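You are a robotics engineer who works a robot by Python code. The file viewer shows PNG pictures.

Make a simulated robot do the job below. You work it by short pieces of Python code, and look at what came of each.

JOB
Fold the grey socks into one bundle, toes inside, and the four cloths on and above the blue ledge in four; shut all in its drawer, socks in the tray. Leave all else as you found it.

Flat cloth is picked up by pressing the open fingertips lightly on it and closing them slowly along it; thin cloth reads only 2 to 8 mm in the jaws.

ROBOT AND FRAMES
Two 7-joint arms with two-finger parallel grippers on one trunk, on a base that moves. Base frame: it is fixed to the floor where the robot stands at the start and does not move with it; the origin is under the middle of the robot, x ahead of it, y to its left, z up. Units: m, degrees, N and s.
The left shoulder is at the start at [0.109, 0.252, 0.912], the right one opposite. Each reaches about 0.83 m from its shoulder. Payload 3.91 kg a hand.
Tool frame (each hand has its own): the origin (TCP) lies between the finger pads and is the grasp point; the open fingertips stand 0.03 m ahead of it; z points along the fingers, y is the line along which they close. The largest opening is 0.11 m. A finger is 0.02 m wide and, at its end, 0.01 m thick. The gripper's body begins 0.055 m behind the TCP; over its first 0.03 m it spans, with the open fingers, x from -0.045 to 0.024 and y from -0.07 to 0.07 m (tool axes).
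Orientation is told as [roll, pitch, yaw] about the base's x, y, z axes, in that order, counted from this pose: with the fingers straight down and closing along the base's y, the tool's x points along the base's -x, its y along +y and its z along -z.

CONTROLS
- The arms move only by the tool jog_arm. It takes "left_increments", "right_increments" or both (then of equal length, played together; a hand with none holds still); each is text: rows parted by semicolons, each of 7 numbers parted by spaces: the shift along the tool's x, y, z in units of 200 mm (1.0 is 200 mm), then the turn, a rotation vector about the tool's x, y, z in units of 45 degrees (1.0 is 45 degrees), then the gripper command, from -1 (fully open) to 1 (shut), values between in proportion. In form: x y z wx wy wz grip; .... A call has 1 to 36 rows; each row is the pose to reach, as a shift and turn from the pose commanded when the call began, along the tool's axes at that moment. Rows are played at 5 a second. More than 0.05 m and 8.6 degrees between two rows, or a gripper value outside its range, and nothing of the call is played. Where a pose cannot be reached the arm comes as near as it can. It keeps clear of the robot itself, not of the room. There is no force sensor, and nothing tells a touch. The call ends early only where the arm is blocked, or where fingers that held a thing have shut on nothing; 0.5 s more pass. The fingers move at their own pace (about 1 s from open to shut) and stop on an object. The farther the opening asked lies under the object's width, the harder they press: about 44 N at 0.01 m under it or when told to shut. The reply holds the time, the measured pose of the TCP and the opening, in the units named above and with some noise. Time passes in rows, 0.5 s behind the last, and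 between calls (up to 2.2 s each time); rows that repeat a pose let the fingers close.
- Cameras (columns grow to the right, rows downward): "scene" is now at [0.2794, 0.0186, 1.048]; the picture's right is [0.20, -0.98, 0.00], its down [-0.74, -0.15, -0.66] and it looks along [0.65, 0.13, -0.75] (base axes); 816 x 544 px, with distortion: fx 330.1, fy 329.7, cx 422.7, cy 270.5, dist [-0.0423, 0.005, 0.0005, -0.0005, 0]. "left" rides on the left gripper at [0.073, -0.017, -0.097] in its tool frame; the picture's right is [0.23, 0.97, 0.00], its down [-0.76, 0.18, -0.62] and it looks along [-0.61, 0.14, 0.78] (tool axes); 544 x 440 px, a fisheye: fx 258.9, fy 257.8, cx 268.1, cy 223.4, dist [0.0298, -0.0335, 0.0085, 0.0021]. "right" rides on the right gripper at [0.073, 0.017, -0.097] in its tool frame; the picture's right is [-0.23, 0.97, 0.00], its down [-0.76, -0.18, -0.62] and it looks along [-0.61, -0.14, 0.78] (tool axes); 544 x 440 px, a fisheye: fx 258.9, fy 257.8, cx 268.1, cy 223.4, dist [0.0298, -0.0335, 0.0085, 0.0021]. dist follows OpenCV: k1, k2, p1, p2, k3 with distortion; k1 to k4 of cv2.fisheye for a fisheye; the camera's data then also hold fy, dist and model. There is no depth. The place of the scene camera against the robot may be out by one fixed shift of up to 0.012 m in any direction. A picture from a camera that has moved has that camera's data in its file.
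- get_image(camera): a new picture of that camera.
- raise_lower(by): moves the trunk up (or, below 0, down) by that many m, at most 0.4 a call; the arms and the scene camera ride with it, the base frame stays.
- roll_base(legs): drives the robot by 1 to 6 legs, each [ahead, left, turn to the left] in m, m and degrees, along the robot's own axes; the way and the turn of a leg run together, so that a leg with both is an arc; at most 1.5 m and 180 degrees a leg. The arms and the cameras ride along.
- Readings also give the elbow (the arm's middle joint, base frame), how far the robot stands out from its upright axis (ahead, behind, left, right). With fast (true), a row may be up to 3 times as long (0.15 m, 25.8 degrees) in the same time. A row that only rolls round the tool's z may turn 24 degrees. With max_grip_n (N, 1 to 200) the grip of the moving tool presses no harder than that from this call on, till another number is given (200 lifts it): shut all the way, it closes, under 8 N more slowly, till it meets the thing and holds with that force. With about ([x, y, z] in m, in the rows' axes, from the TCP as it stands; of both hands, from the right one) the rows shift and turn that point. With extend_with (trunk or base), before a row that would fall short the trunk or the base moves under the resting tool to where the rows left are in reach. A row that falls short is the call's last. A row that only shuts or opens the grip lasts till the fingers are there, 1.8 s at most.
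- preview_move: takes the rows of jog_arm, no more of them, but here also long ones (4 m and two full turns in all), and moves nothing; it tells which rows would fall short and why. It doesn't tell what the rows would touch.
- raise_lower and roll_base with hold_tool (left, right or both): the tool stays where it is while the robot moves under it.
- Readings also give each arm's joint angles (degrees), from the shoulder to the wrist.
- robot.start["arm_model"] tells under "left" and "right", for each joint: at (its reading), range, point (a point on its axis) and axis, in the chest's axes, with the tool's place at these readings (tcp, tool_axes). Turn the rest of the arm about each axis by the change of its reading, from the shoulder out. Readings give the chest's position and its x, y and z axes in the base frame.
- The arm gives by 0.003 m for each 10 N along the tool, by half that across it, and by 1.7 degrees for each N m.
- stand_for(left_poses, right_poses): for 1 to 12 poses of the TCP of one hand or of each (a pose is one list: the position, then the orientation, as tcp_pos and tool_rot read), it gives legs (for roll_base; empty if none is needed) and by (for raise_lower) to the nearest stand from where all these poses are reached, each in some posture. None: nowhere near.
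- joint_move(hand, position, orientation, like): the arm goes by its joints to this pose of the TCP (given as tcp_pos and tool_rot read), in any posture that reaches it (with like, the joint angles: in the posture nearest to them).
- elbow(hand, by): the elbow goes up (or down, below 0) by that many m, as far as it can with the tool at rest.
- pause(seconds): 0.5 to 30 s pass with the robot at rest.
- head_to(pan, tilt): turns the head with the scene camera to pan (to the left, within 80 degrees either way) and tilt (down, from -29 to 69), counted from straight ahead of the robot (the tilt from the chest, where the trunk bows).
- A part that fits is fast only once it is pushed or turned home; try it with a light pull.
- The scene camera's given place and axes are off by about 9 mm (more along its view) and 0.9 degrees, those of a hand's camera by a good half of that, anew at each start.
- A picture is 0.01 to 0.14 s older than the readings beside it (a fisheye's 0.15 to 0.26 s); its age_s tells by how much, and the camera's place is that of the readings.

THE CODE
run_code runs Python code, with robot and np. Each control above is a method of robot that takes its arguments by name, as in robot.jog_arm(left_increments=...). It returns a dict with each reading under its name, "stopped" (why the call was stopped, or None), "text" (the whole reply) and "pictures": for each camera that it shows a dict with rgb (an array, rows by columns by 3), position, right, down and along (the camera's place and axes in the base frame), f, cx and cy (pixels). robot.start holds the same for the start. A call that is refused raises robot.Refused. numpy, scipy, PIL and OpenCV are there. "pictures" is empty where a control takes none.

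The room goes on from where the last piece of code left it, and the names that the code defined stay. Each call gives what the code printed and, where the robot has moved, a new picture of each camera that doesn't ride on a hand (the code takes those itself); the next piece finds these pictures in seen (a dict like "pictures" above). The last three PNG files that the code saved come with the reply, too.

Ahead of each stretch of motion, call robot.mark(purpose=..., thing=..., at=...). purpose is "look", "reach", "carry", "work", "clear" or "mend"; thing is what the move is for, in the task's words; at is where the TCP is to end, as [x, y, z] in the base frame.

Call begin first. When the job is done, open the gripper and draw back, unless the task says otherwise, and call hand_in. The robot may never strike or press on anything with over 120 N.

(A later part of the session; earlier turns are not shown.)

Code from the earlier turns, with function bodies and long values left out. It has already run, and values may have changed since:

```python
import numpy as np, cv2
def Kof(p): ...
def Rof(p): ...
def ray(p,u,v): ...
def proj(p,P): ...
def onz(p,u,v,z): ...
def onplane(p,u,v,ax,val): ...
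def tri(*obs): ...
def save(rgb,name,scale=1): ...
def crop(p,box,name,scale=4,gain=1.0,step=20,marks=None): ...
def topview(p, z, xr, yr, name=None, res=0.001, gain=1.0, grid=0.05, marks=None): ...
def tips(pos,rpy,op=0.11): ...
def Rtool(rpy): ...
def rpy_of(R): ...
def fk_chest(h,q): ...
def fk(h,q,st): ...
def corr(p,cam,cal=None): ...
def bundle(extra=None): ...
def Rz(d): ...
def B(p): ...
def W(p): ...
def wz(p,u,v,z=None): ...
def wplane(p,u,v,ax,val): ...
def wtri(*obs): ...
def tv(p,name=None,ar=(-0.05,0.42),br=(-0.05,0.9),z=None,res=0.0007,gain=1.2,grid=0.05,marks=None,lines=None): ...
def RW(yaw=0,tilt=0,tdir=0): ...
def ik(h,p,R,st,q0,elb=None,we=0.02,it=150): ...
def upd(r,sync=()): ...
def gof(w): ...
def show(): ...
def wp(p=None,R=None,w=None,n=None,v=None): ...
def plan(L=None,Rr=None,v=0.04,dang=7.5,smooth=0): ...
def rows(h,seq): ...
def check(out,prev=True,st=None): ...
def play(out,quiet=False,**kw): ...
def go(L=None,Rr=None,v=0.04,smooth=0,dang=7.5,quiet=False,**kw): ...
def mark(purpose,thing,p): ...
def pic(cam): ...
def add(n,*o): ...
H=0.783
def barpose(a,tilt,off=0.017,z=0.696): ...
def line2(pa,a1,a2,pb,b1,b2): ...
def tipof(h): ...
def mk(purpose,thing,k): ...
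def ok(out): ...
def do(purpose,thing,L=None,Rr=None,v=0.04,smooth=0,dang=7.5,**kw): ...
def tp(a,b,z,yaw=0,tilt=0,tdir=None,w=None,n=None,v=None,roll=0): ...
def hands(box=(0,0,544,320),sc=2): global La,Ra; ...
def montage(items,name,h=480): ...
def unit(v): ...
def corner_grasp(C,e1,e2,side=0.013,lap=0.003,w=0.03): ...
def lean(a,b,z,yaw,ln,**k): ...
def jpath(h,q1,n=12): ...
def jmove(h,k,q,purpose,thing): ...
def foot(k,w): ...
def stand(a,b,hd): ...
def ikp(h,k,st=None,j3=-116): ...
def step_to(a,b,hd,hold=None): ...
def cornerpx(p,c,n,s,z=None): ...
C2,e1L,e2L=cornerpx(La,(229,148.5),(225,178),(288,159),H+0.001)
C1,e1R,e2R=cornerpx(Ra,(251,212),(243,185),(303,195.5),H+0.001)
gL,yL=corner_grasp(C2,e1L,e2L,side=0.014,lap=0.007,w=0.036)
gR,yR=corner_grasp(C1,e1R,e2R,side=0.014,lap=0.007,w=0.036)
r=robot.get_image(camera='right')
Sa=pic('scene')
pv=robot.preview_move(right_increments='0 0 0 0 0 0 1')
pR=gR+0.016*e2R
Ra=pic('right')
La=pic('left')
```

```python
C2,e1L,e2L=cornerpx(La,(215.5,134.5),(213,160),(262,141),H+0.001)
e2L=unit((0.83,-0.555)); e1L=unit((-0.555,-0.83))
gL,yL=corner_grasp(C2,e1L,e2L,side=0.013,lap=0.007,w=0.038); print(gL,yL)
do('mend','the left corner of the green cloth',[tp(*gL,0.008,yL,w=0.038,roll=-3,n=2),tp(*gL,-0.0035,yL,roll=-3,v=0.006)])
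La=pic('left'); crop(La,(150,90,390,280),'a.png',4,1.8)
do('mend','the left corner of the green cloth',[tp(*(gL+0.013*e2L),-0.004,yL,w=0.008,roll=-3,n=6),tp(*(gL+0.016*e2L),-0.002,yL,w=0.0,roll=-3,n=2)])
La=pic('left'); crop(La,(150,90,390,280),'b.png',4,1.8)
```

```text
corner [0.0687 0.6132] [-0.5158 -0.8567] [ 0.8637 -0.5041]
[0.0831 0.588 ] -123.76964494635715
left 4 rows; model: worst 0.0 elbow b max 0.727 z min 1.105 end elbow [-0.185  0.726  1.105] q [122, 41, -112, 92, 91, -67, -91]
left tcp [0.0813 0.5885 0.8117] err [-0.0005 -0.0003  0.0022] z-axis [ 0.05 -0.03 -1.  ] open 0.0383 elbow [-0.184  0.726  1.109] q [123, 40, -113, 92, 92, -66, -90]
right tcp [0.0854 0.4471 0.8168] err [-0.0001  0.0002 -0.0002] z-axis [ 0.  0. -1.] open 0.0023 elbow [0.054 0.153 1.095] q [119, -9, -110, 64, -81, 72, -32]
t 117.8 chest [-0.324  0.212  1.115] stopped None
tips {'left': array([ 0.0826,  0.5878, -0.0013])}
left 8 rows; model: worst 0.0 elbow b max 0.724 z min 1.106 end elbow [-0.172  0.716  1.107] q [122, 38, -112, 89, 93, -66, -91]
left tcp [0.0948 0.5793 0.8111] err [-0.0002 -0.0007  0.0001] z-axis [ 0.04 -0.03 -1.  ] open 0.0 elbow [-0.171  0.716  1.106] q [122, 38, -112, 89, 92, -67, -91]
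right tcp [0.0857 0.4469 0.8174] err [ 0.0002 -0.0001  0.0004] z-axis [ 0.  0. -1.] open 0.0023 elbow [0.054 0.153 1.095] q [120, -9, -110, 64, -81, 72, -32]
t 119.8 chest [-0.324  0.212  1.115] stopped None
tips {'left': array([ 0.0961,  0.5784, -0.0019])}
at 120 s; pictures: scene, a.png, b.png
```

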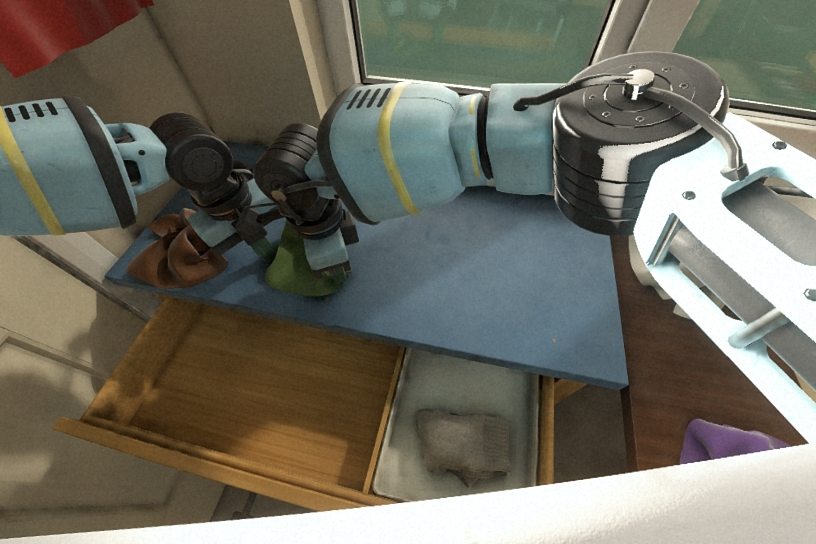

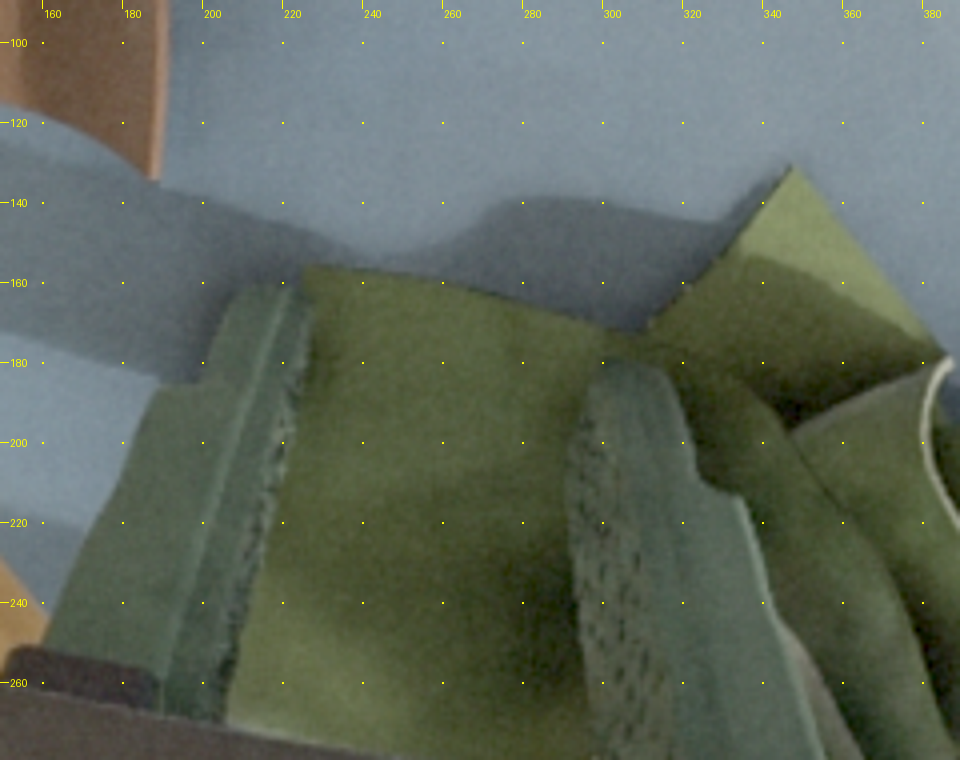

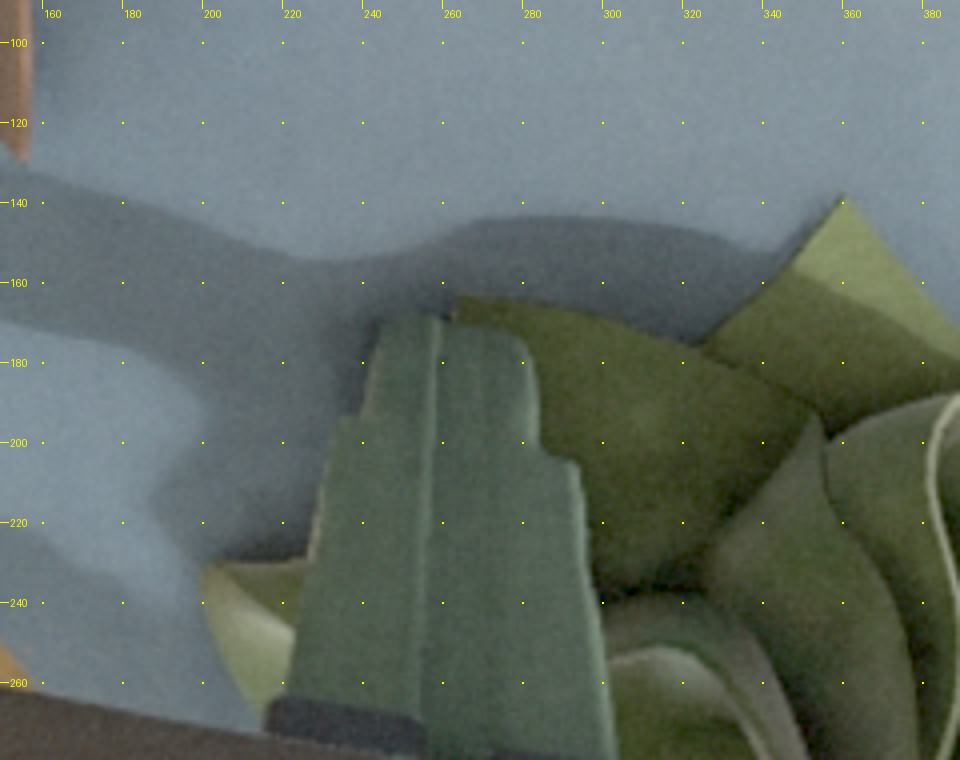

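```python
src10=r'''
def tq(a,b,z,yaw=-90,left=0,fwd=0,w=None,n=None,v=None):
    """tip waypoint; fingers point down, leaned by left (toward +b) and fwd (toward +a) degrees"""
    d=np.array([np.tan(np.radians(fwd)),np.tan(np.radians(left))]); t=np.degrees(np.arctan(np.linalg.norm(d)))
    R=RW(yaw,t,np.degrees(np.arctan2(d[1],d[0])) if t>1e-6 else 0)
    return dict(p=B([a,b,H+z])-0.03*R[:,2],R=R,w=w,n=n,v=v)
def three(sbox=(200,40,640,400),ss=2):
    global La,Ra,Sa
    La=pic('left'); Ra=pic('right'); Sa=pic('scene')
    crop(La,(0,0,544,320),'a.png',2,1.3,step=40); crop(Ra,(0,0,544,320),'b.png',2,1.3,step=40); crop(Sa,sbox,'c.png',ss,1.3,step=20 if ss>2 else 40)
'''
open('mot2.py','a').write(src10); exec(src10)
do('mend','the green cloth',
   [tq(0.093,0.583,0.04,-123),tq(0.09,0.585,0.11,-112,-5,w=0.03),tq(0.09,0.54,0.16,-98,-22,w=0.05),tq(0.10,0.50,0.17,-90,-35)],
   [tq(0.085,0.445,0.02,-60),tq(0.085,0.40,0.10,-68,8),tq(0.095,0.32,0.22,-80,15,10),tq(0.10,0.27,0.31,-90,20,20)],v=0.03,smooth=1)
three()
```

```text
left 15 rows; model: worst 0.0 elbow b max 0.731 z min 1.117 end elbow [-0.191  0.729  1.138] q [127, 42, -97, 85, 129, -75, -70]
right 15 rows; model: worst 0.0 elbow b max 0.151 z min 1.1 end elbow [ 0.047 -0.109  1.27 ] q [155, 35, -96, 117, -80, 74, 11]
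left tcp [0.0998 0.5167 0.9785] err [-0.0002 -0.0005  0.0009] z-axis [-0.   -0.58 -0.82] open 0.0502 elbow [-0.19   0.729  1.138] q [127, 42, -97, 85, 129, -75, -70]
right tcp [0.0894 0.2601 1.1194] err [-0.0009 -0.0002 -0.0003] z-axis [ 0.32  0.32 -0.89] open 0.0023 elbow [ 0.052 -0.108  1.262] q [152, 35, -93, 117, -81, 77, 11]
t 123.4 chest [-0.324  0.213  1.115] stopped None
tips {'left': array([0.0997, 0.4995, 0.1664]), 'right': array([0.099 , 0.2697, 0.3071])}
at 124 s; pictures: scene, a.png, b.png, c.png
```

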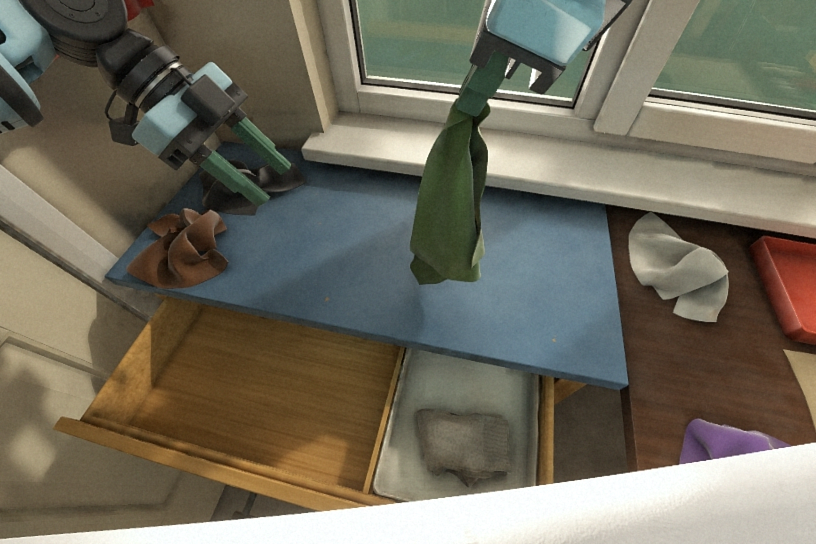

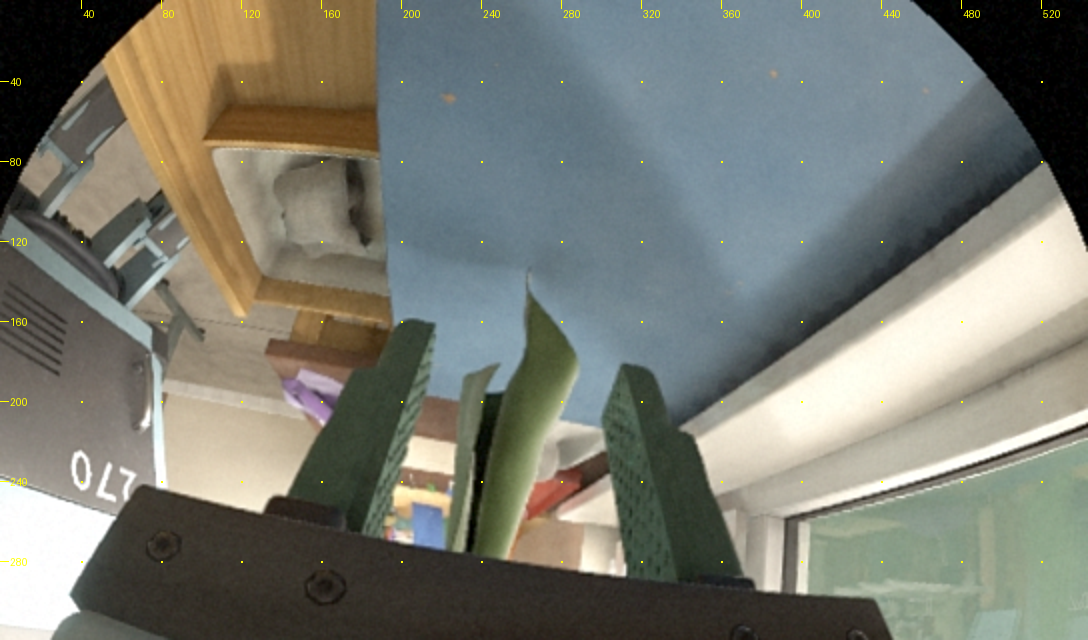

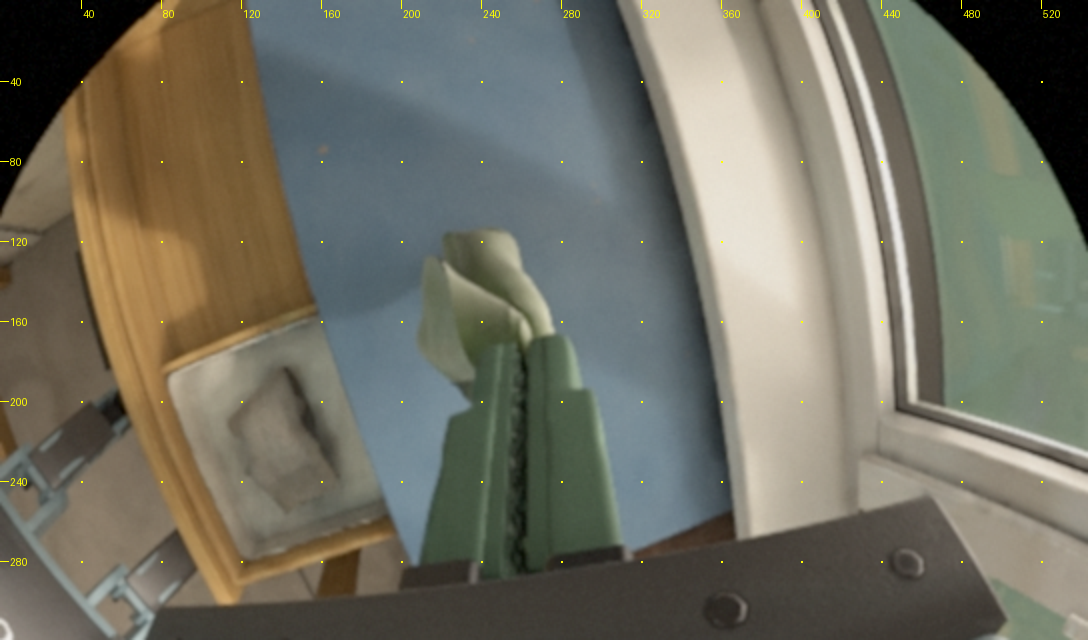

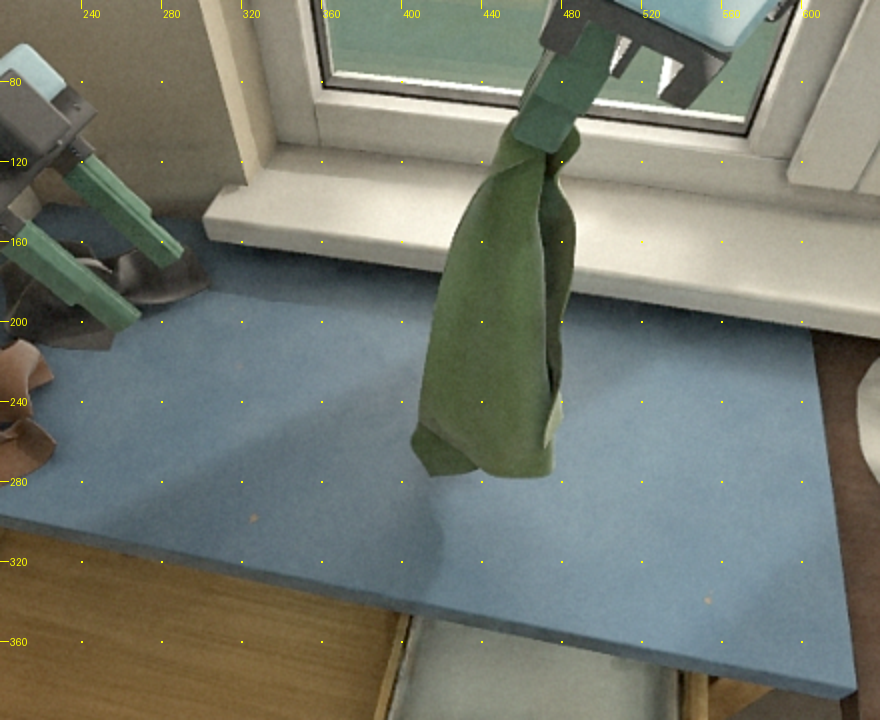

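```python
crop(Sa,(385,90,515,295),'a.png',6,1.8); crop(La,(205,120,305,290),'b.png',7,1.5); crop(Ra,(190,95,300,215),'c.png',8,1.4)
```

```text
at 124 s; pictures: a.png, b.png, c.png
```

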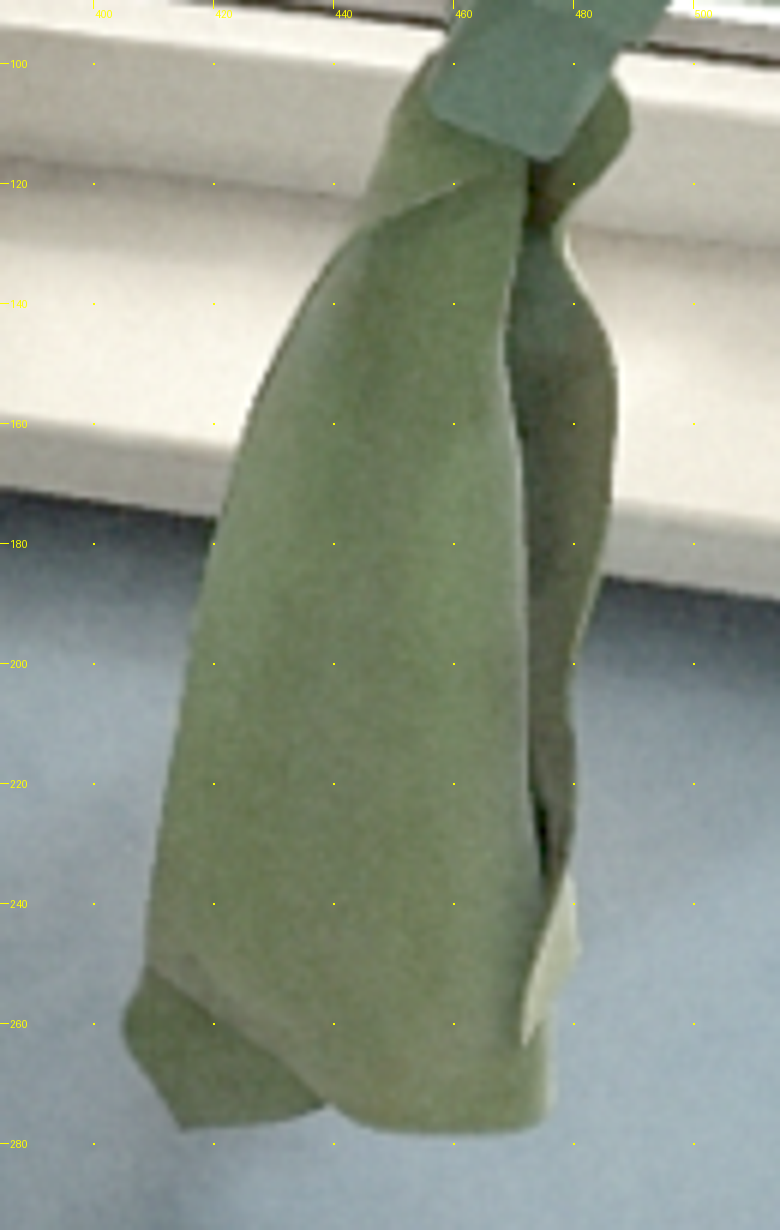

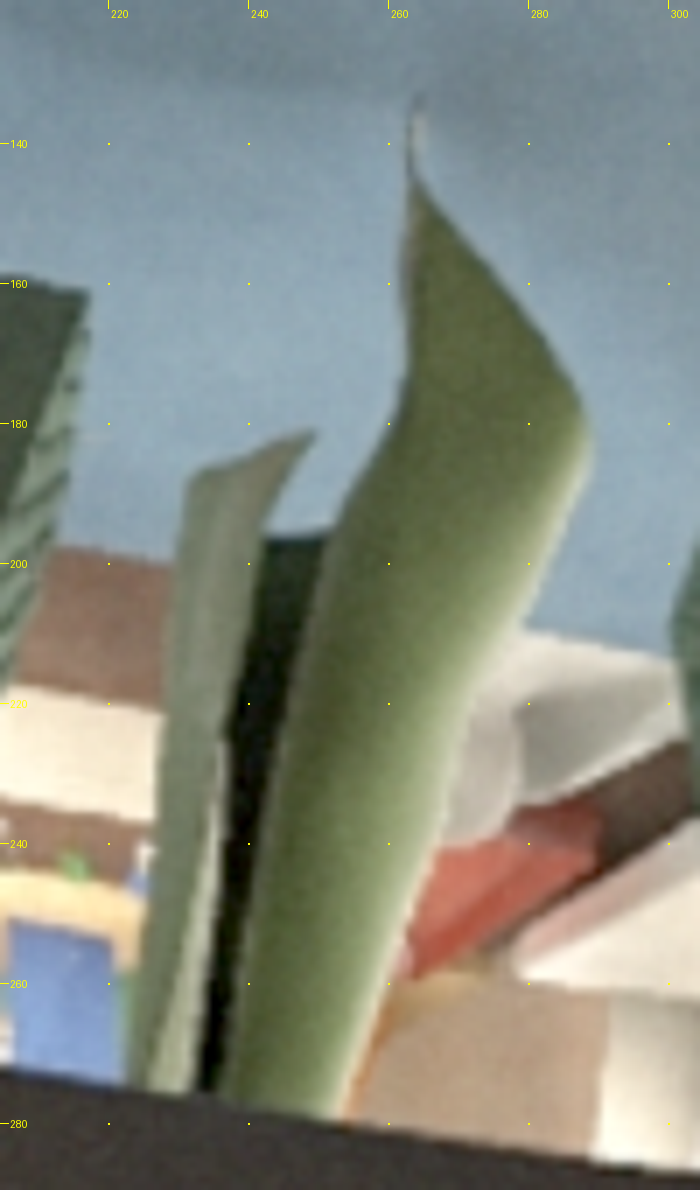

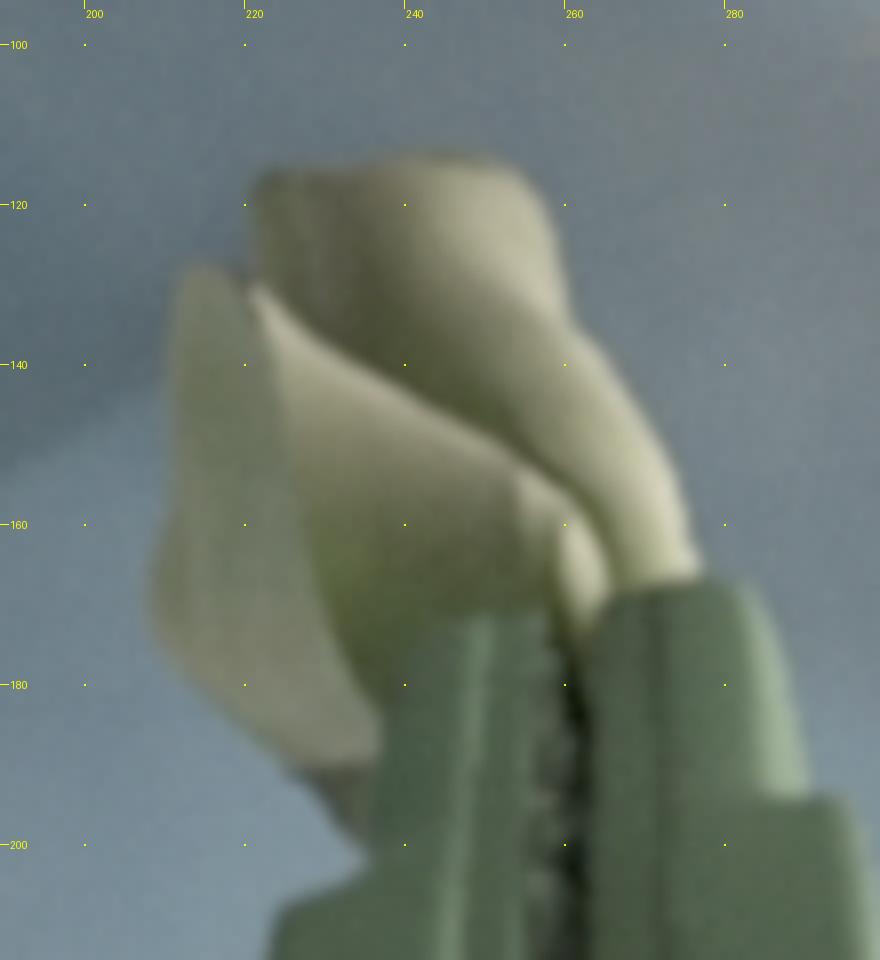

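```python
print('tip',tipof('right')+[0,0,H])
for s in[(415,277.5),(476,275),(472,263.5),(410,250),(405,260),(445,277.5)]:
    for l in[(264,133),(249.5,181),(231.5,188),(289,182),(236,225)]:
        X_,e=wtri((Sa,*s),(La,*l))
        if e[0]<0.006: print(s,l,X_,e,'dist from grip',np.linalg.norm(X_-tipof('right')-[0,0,H]).round(3),'in R',proj(Ra,B(X_)).round(0))
```

```text
tip [0.099  0.2697 1.0901]
(415, 277.5) (264, 133) [0.1085 0.3227 0.7866] [0.001 0.001] dist from grip 0.308 in R [[219. 134.]]
(476, 275) (249.5, 181) [0.1067 0.2285 0.8238] [0.0009 0.0009] dist from grip 0.27 in R [[236. 189.]]
(410, 250) (249.5, 181) [0.1005 0.3268 0.8696] [0.001 0.001] dist from grip 0.228 in R [[216. 127.]]
(410, 250) (231.5, 188) [0.0832 0.3241 0.8858] [0.0035 0.0035] dist from grip 0.212 in R [[204. 132.]]
(405, 260) (231.5, 188) [0.0771 0.3266 0.8822] [0.004 0.004] dist from grip 0.217 in R [[199. 132.]]
(445, 277.5) (231.5, 188) [0.0761 0.2707 0.8582] [0.0039 0.0039] dist from grip 0.233 in R [[210. 171.]]
at 124 s; pictures: none, as the robot has not moved
```

```python
for uv in[(240,195),(237,215),(235,235),(252,195),(247,215),(230,195),(227,225)]: print(uv,wplane(La,*uv,1,0.325))
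for uv in[(409,245),(410,230),(414,205)]: print(uv,wplane(Sa,*uv,0,0.092))
do('mend','the second corner of the green cloth',[tq(0.086,0.365,0.128,-90,-65,w=0.036)],None,v=0.03)
La=pic('left'); Sa=pic('scene'); crop(La,(170,60,370,290),'a.png',5,1.5); crop(Sa,(320,170,500,300),'b.png',6,1.8)
```

```text
(240, 195) [0.0927 0.325  0.8912]
(237, 215) [0.0935 0.325  0.9181]
(235, 235) [0.0954 0.325  0.9435]
(252, 195) [0.1077 0.325  0.8881]
(247, 215) [0.1057 0.325  0.9157]
(230, 195) [0.0803 0.325  0.8938]
(227, 225) [0.0837 0.325  0.933 ]
(409, 245) [0.092  0.326  0.8903]
(410, 230) [0.092  0.3237 0.9216]
(414, 205) [0.092  0.3176 0.9669]
left 5 rows; model: worst 0.0 elbow b max 0.73 z min 1.043 end elbow [-0.18   0.716  1.043] q [106, 39, -88, 91, 144, -56, -80]
left tcp [0.0857 0.3919 0.9241] err [-0.0003 -0.0003  0.0004] z-axis [-0.   -0.91 -0.42] open 0.036 elbow [-0.18   0.715  1.041] q [106, 38, -87, 91, 143, -56, -80]
right tcp [0.0897 0.2602 1.1196] err [-0.0006 -0.     -0.0001] z-axis [ 0.32  0.32 -0.89] open 0.0023 elbow [ 0.052 -0.107  1.262] q [152, 35, -93, 117, -81, 77, 11]
t 127.7 chest [-0.324  0.212  1.115] stopped None
tips {'left': array([0.0856, 0.3646, 0.1212])}
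at 128 s; pictures: scene, a.png, b.png
```

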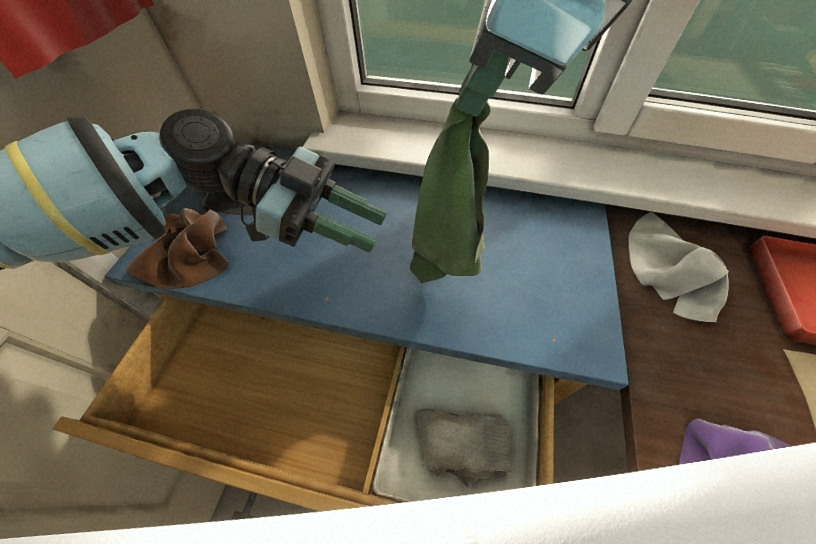

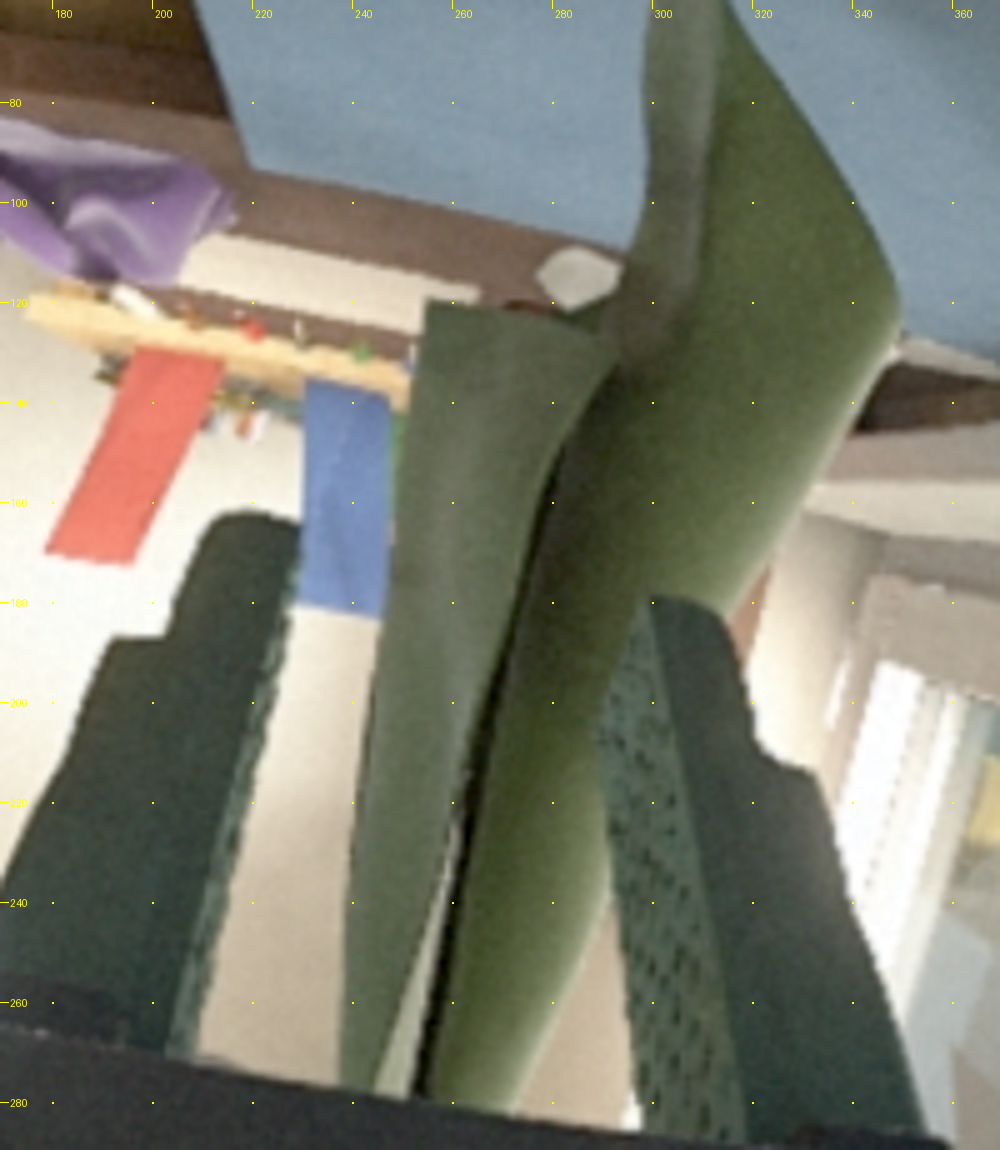

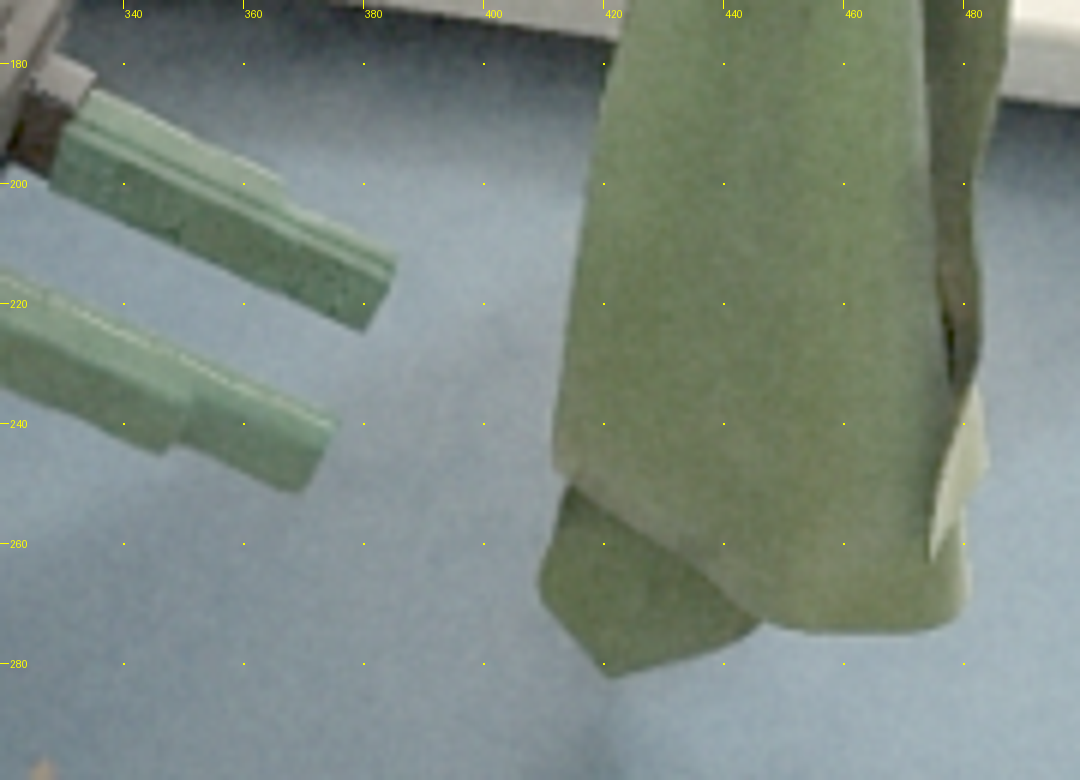

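```python
La=pic('left'); Sa=pic('scene'); Ra=pic('right'); G=tipof('right')+[0,0,H]
for s in[(474.5,263),(412,248),(447,273),(480,272),(435,261)]:
    for l in[(254.5,119.5),(293,129),(283,124)]:
        X_,e=wtri((Sa,*s),(La,*l)); print(s,l,X_,e,np.linalg.norm(X_-G).round(3),proj(Ra,B(X_)).round(0))
crop(Sa,(395,90,505,295),'a.png',6,1.8); crop(La,(220,0,370,280),'b.png',4,1.6); crop(Ra,(190,95,310,225),'c.png',7,1.4)
```

```text
(474.5, 263) (254.5, 119.5) [0.0852 0.2364 0.8639] [0.012 0.012] 0.229 [[224. 192.]]
(474.5, 263) (293, 129) [0.1132 0.2347 0.8543] [0.005 0.005] 0.239 [[242. 187.]]
(474.5, 263) (283, 124) [0.1062 0.2346 0.8547] [0.0005 0.0005] 0.238 [[238. 188.]]
(412, 248) (254.5, 119.5) [0.0836 0.3231 0.8773] [0.0113 0.0113] 0.22 [[205. 133.]]
(412, 248) (293, 129) [0.1023 0.3248 0.8711] [0.0001 0.0001] 0.226 [[218. 128.]]
(412, 248) (283, 124) [0.0976 0.3243 0.8714] [0.0035 0.0035] 0.226 [[215. 130.]]
(447, 273) (254.5, 119.5) [0.0758 0.27   0.8624] [0.0006 0.0006] 0.229 [[211. 172.]]
(447, 273) (293, 129) [0.099  0.2714 0.8549] [0.0146 0.0146] 0.235 [[226. 166.]]
(447, 273) (283, 124) [0.0933 0.2706 0.855 ] [0.0098 0.0098] 0.235 [[222. 167.]]
(480, 272) (254.5, 119.5) [0.0814 0.2264 0.8592] [0.0069 0.0069] 0.236 [[223. 199.]]
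(480, 272) (293, 129) [0.1098 0.225  0.8495] [0.0109 0.0109] 0.245 [[241. 193.]]
(480, 272) (283, 124) [0.1027 0.2247 0.8498] [0.0052 0.0052] 0.245 [[237. 195.]]
(435, 261) (254.5, 119.5) [0.0804 0.2892 0.869 ] [0.0066 0.0066] 0.223 [[210. 158.]]
(435, 261) (293, 129) [0.1022 0.2905 0.8618] [0.0072 0.0072] 0.229 [[224. 152.]]
(435, 261) (283, 124) [0.0967 0.2899 0.862 ] [0.0028 0.0028] 0.229 [[221. 154.]]
at 128 s; pictures: a.png, b.png, c.png
```

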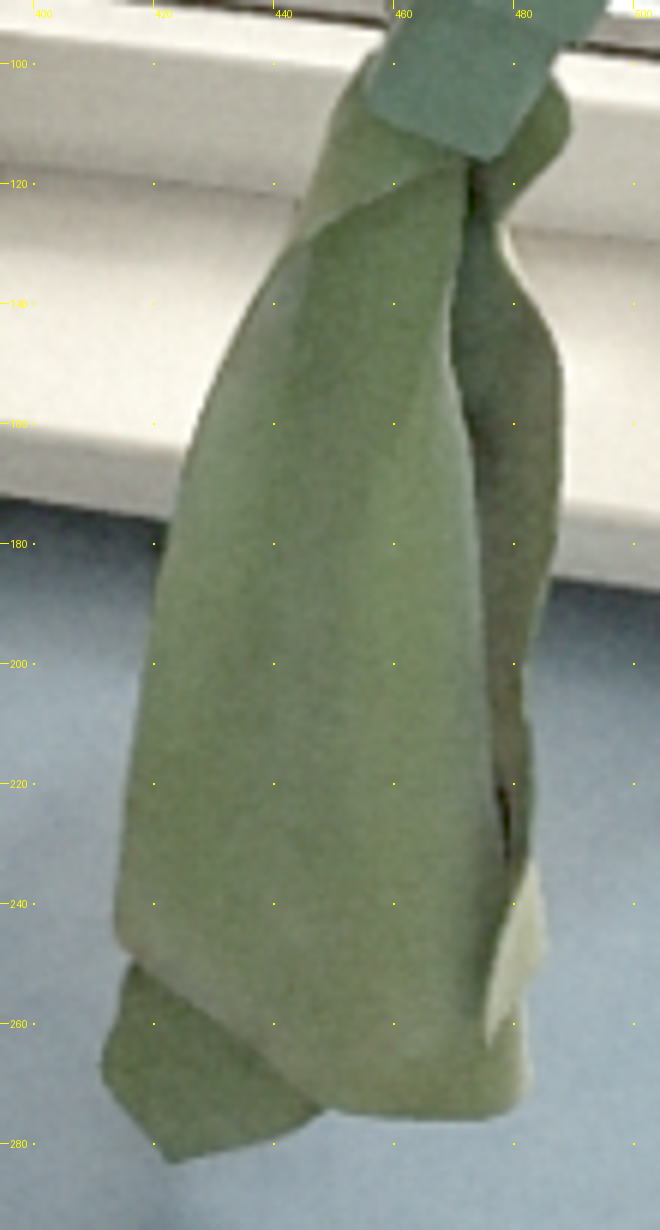

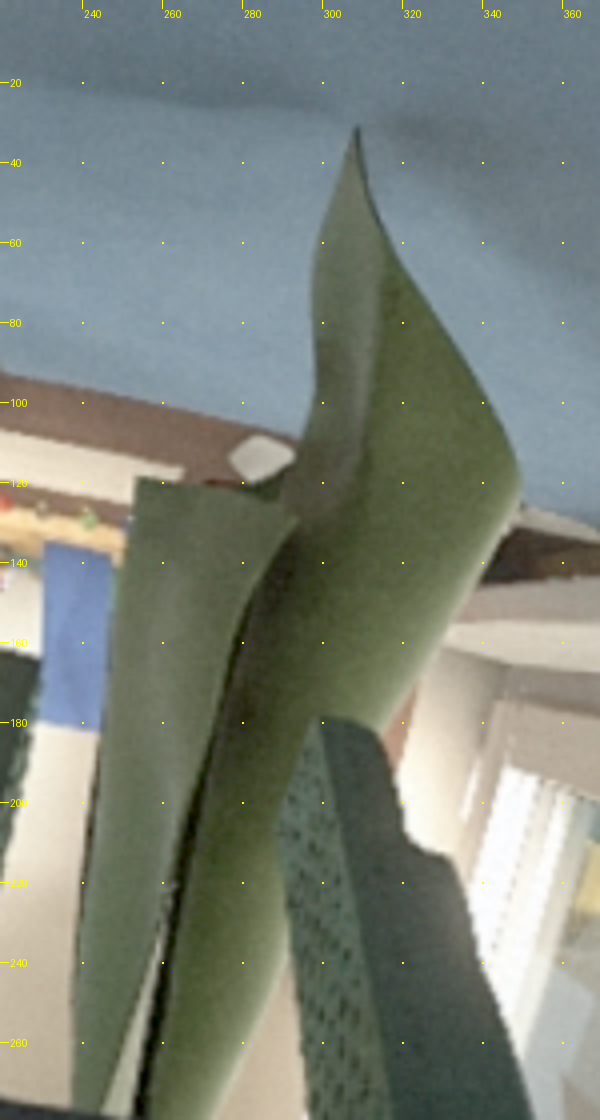

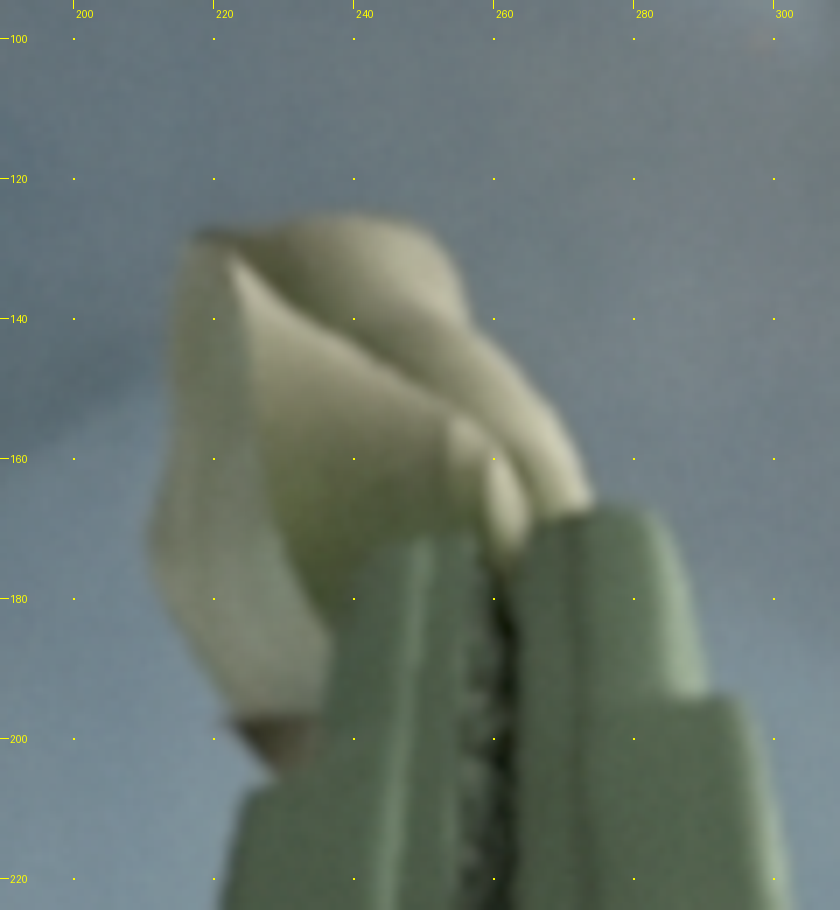

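```python
do('mend','the second corner of the green cloth',
   [tq(0.068,0.345,0.094,-90,-68,w=0.036),tq(0.068,0.297,0.086,-90,-68,v=0.015),tq(0.093,0.297,0.086,-90,-68,v=0.007),wp(n=2)],
   [tq(0.10,0.27,0.345,-90,20,20,v=0.01)],v=0.02)
La=pic('left'); Sa=pic('scene'); crop(La,(170,90,370,290),'a.png',5,1.5); crop(Sa,(340,150,520,300),'b.png',6,1.8)
```

```text
left 14 rows; model: worst 0.0 elbow b max 0.715 z min 1.006 end elbow [-0.153  0.679  1.006] q [100, 30, -88, 88, 142, -49, -82]
right 14 rows; model: worst 0.0 elbow b max -0.105 z min 1.265 end elbow [ 0.045 -0.105  1.275] q [155, 34, -91, 113, -77, 79, 9]
left tcp [0.0928 0.3246 0.8803] err [-0.0002 -0.0002  0.0001] z-axis [-0.   -0.93 -0.38] open 0.036 elbow [-0.153  0.678  1.005] q [100, 30, -88, 88, 141, -49, -82]
right tcp [0.0896 0.2604 1.1547] err [-0.0007  0.0001  0.    ] z-axis [ 0.33  0.32 -0.89] open 0.0023 elbow [ 0.053 -0.102  1.264] q [152, 34, -87, 113, -79, 82, 10]
t 131.2 chest [-0.323  0.212  1.116] stopped None
tips {'left': array([0.0927, 0.2968, 0.0786]), 'right': array([0.0995, 0.27  , 0.3425])}
at 131 s; pictures: scene, a.png, b.png
```

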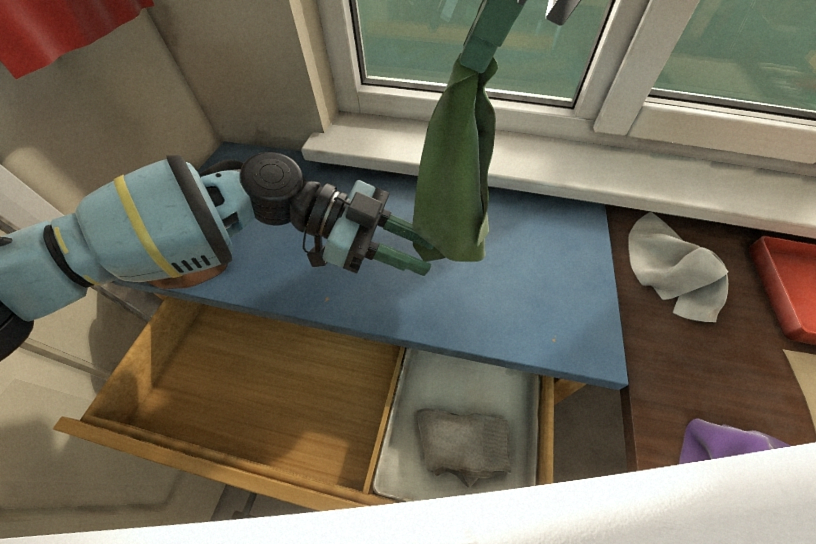

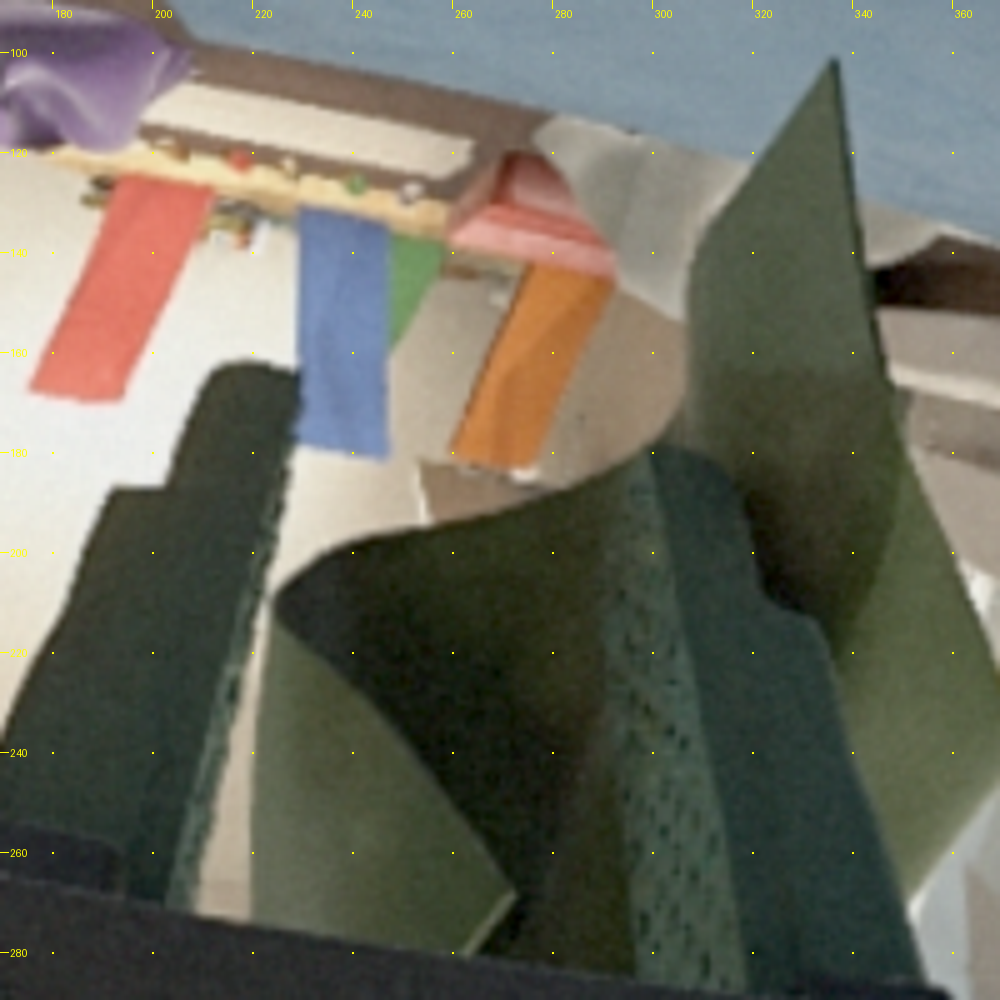

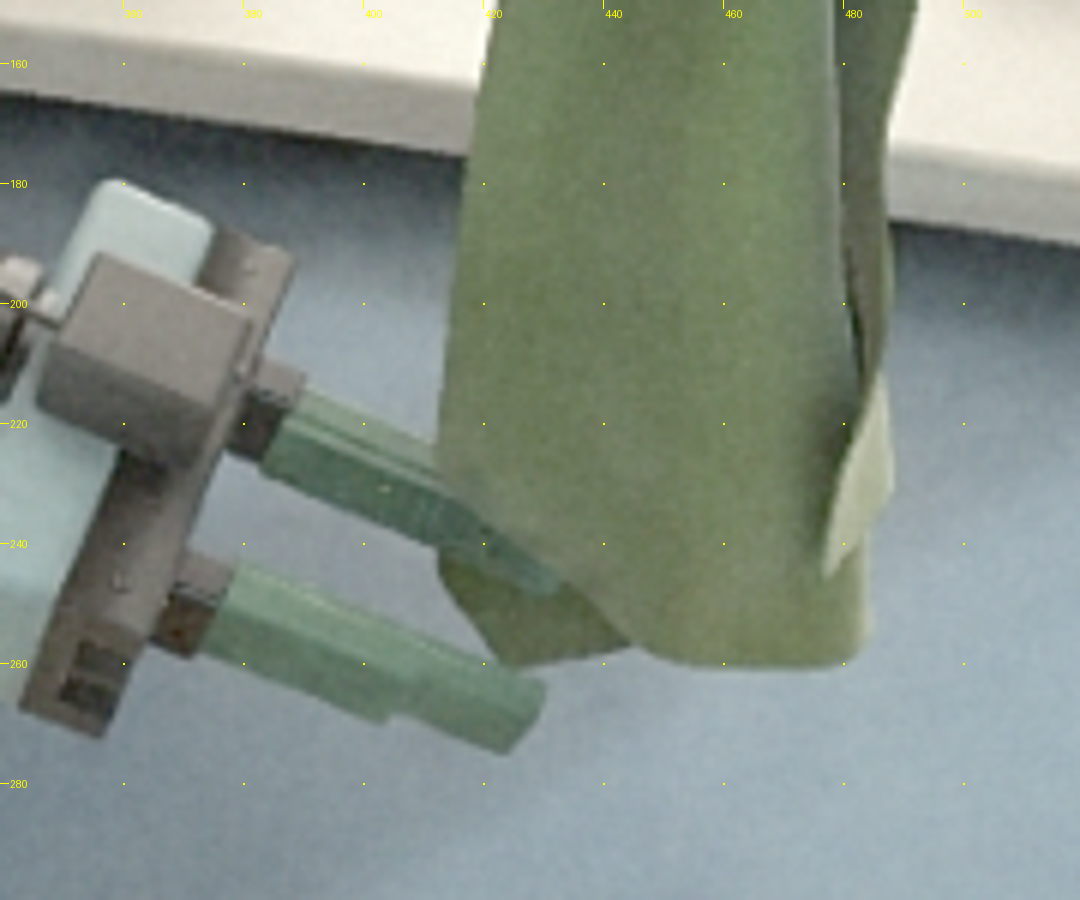

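```python
K,e=wtri((Sa,412,226),(La,272.5,268)); print(K,e, wtri((Sa,435,248),(La,243,229)))
tb=K[1]-0.024; tz=K[2]-H+0.004
do('mend','the second corner of the green cloth',[tq(0.093,tb,tz,-90,-72,v=0.01),wp(w=0.0,n=1)],None)
La=pic('left'); Sa=pic('scene'); crop(La,(170,90,370,290),'a.png',4,1.5); crop(Sa,(340,150,520,300),'b.png',5,1.8)
```

```text
[0.1066 0.3238 0.9084] [0.0033 0.0033] (array([0.0879, 0.29  , 0.899 ]), array([0.0001, 0.0001]))
left 6 rows; model: worst 0.0 elbow b max 0.686 z min 1.006 end elbow [-0.158  0.686  1.013] q [101, 32, -85, 90, 144, -50, -81]
left tcp [0.0923 0.328  0.9223] err [-0.0007 -0.0003  0.0006] z-axis [-0.   -0.95 -0.31] open 0.002 elbow [-0.161  0.684  1.004] q [98, 31, -81, 90, 141, -51, -78]
right tcp [0.0896 0.2604 1.1548] err [-0.0007  0.0001  0.0001] z-axis [ 0.33  0.32 -0.89] open 0.0023 elbow [ 0.053 -0.102  1.264] q [152, 34, -87, 113, -79, 82, 10]
t 133.2 chest [-0.323  0.212  1.115] stopped None
tips {'left': array([0.0922, 0.2995, 0.1224])}
at 134 s; pictures: scene, a.png, b.png
```

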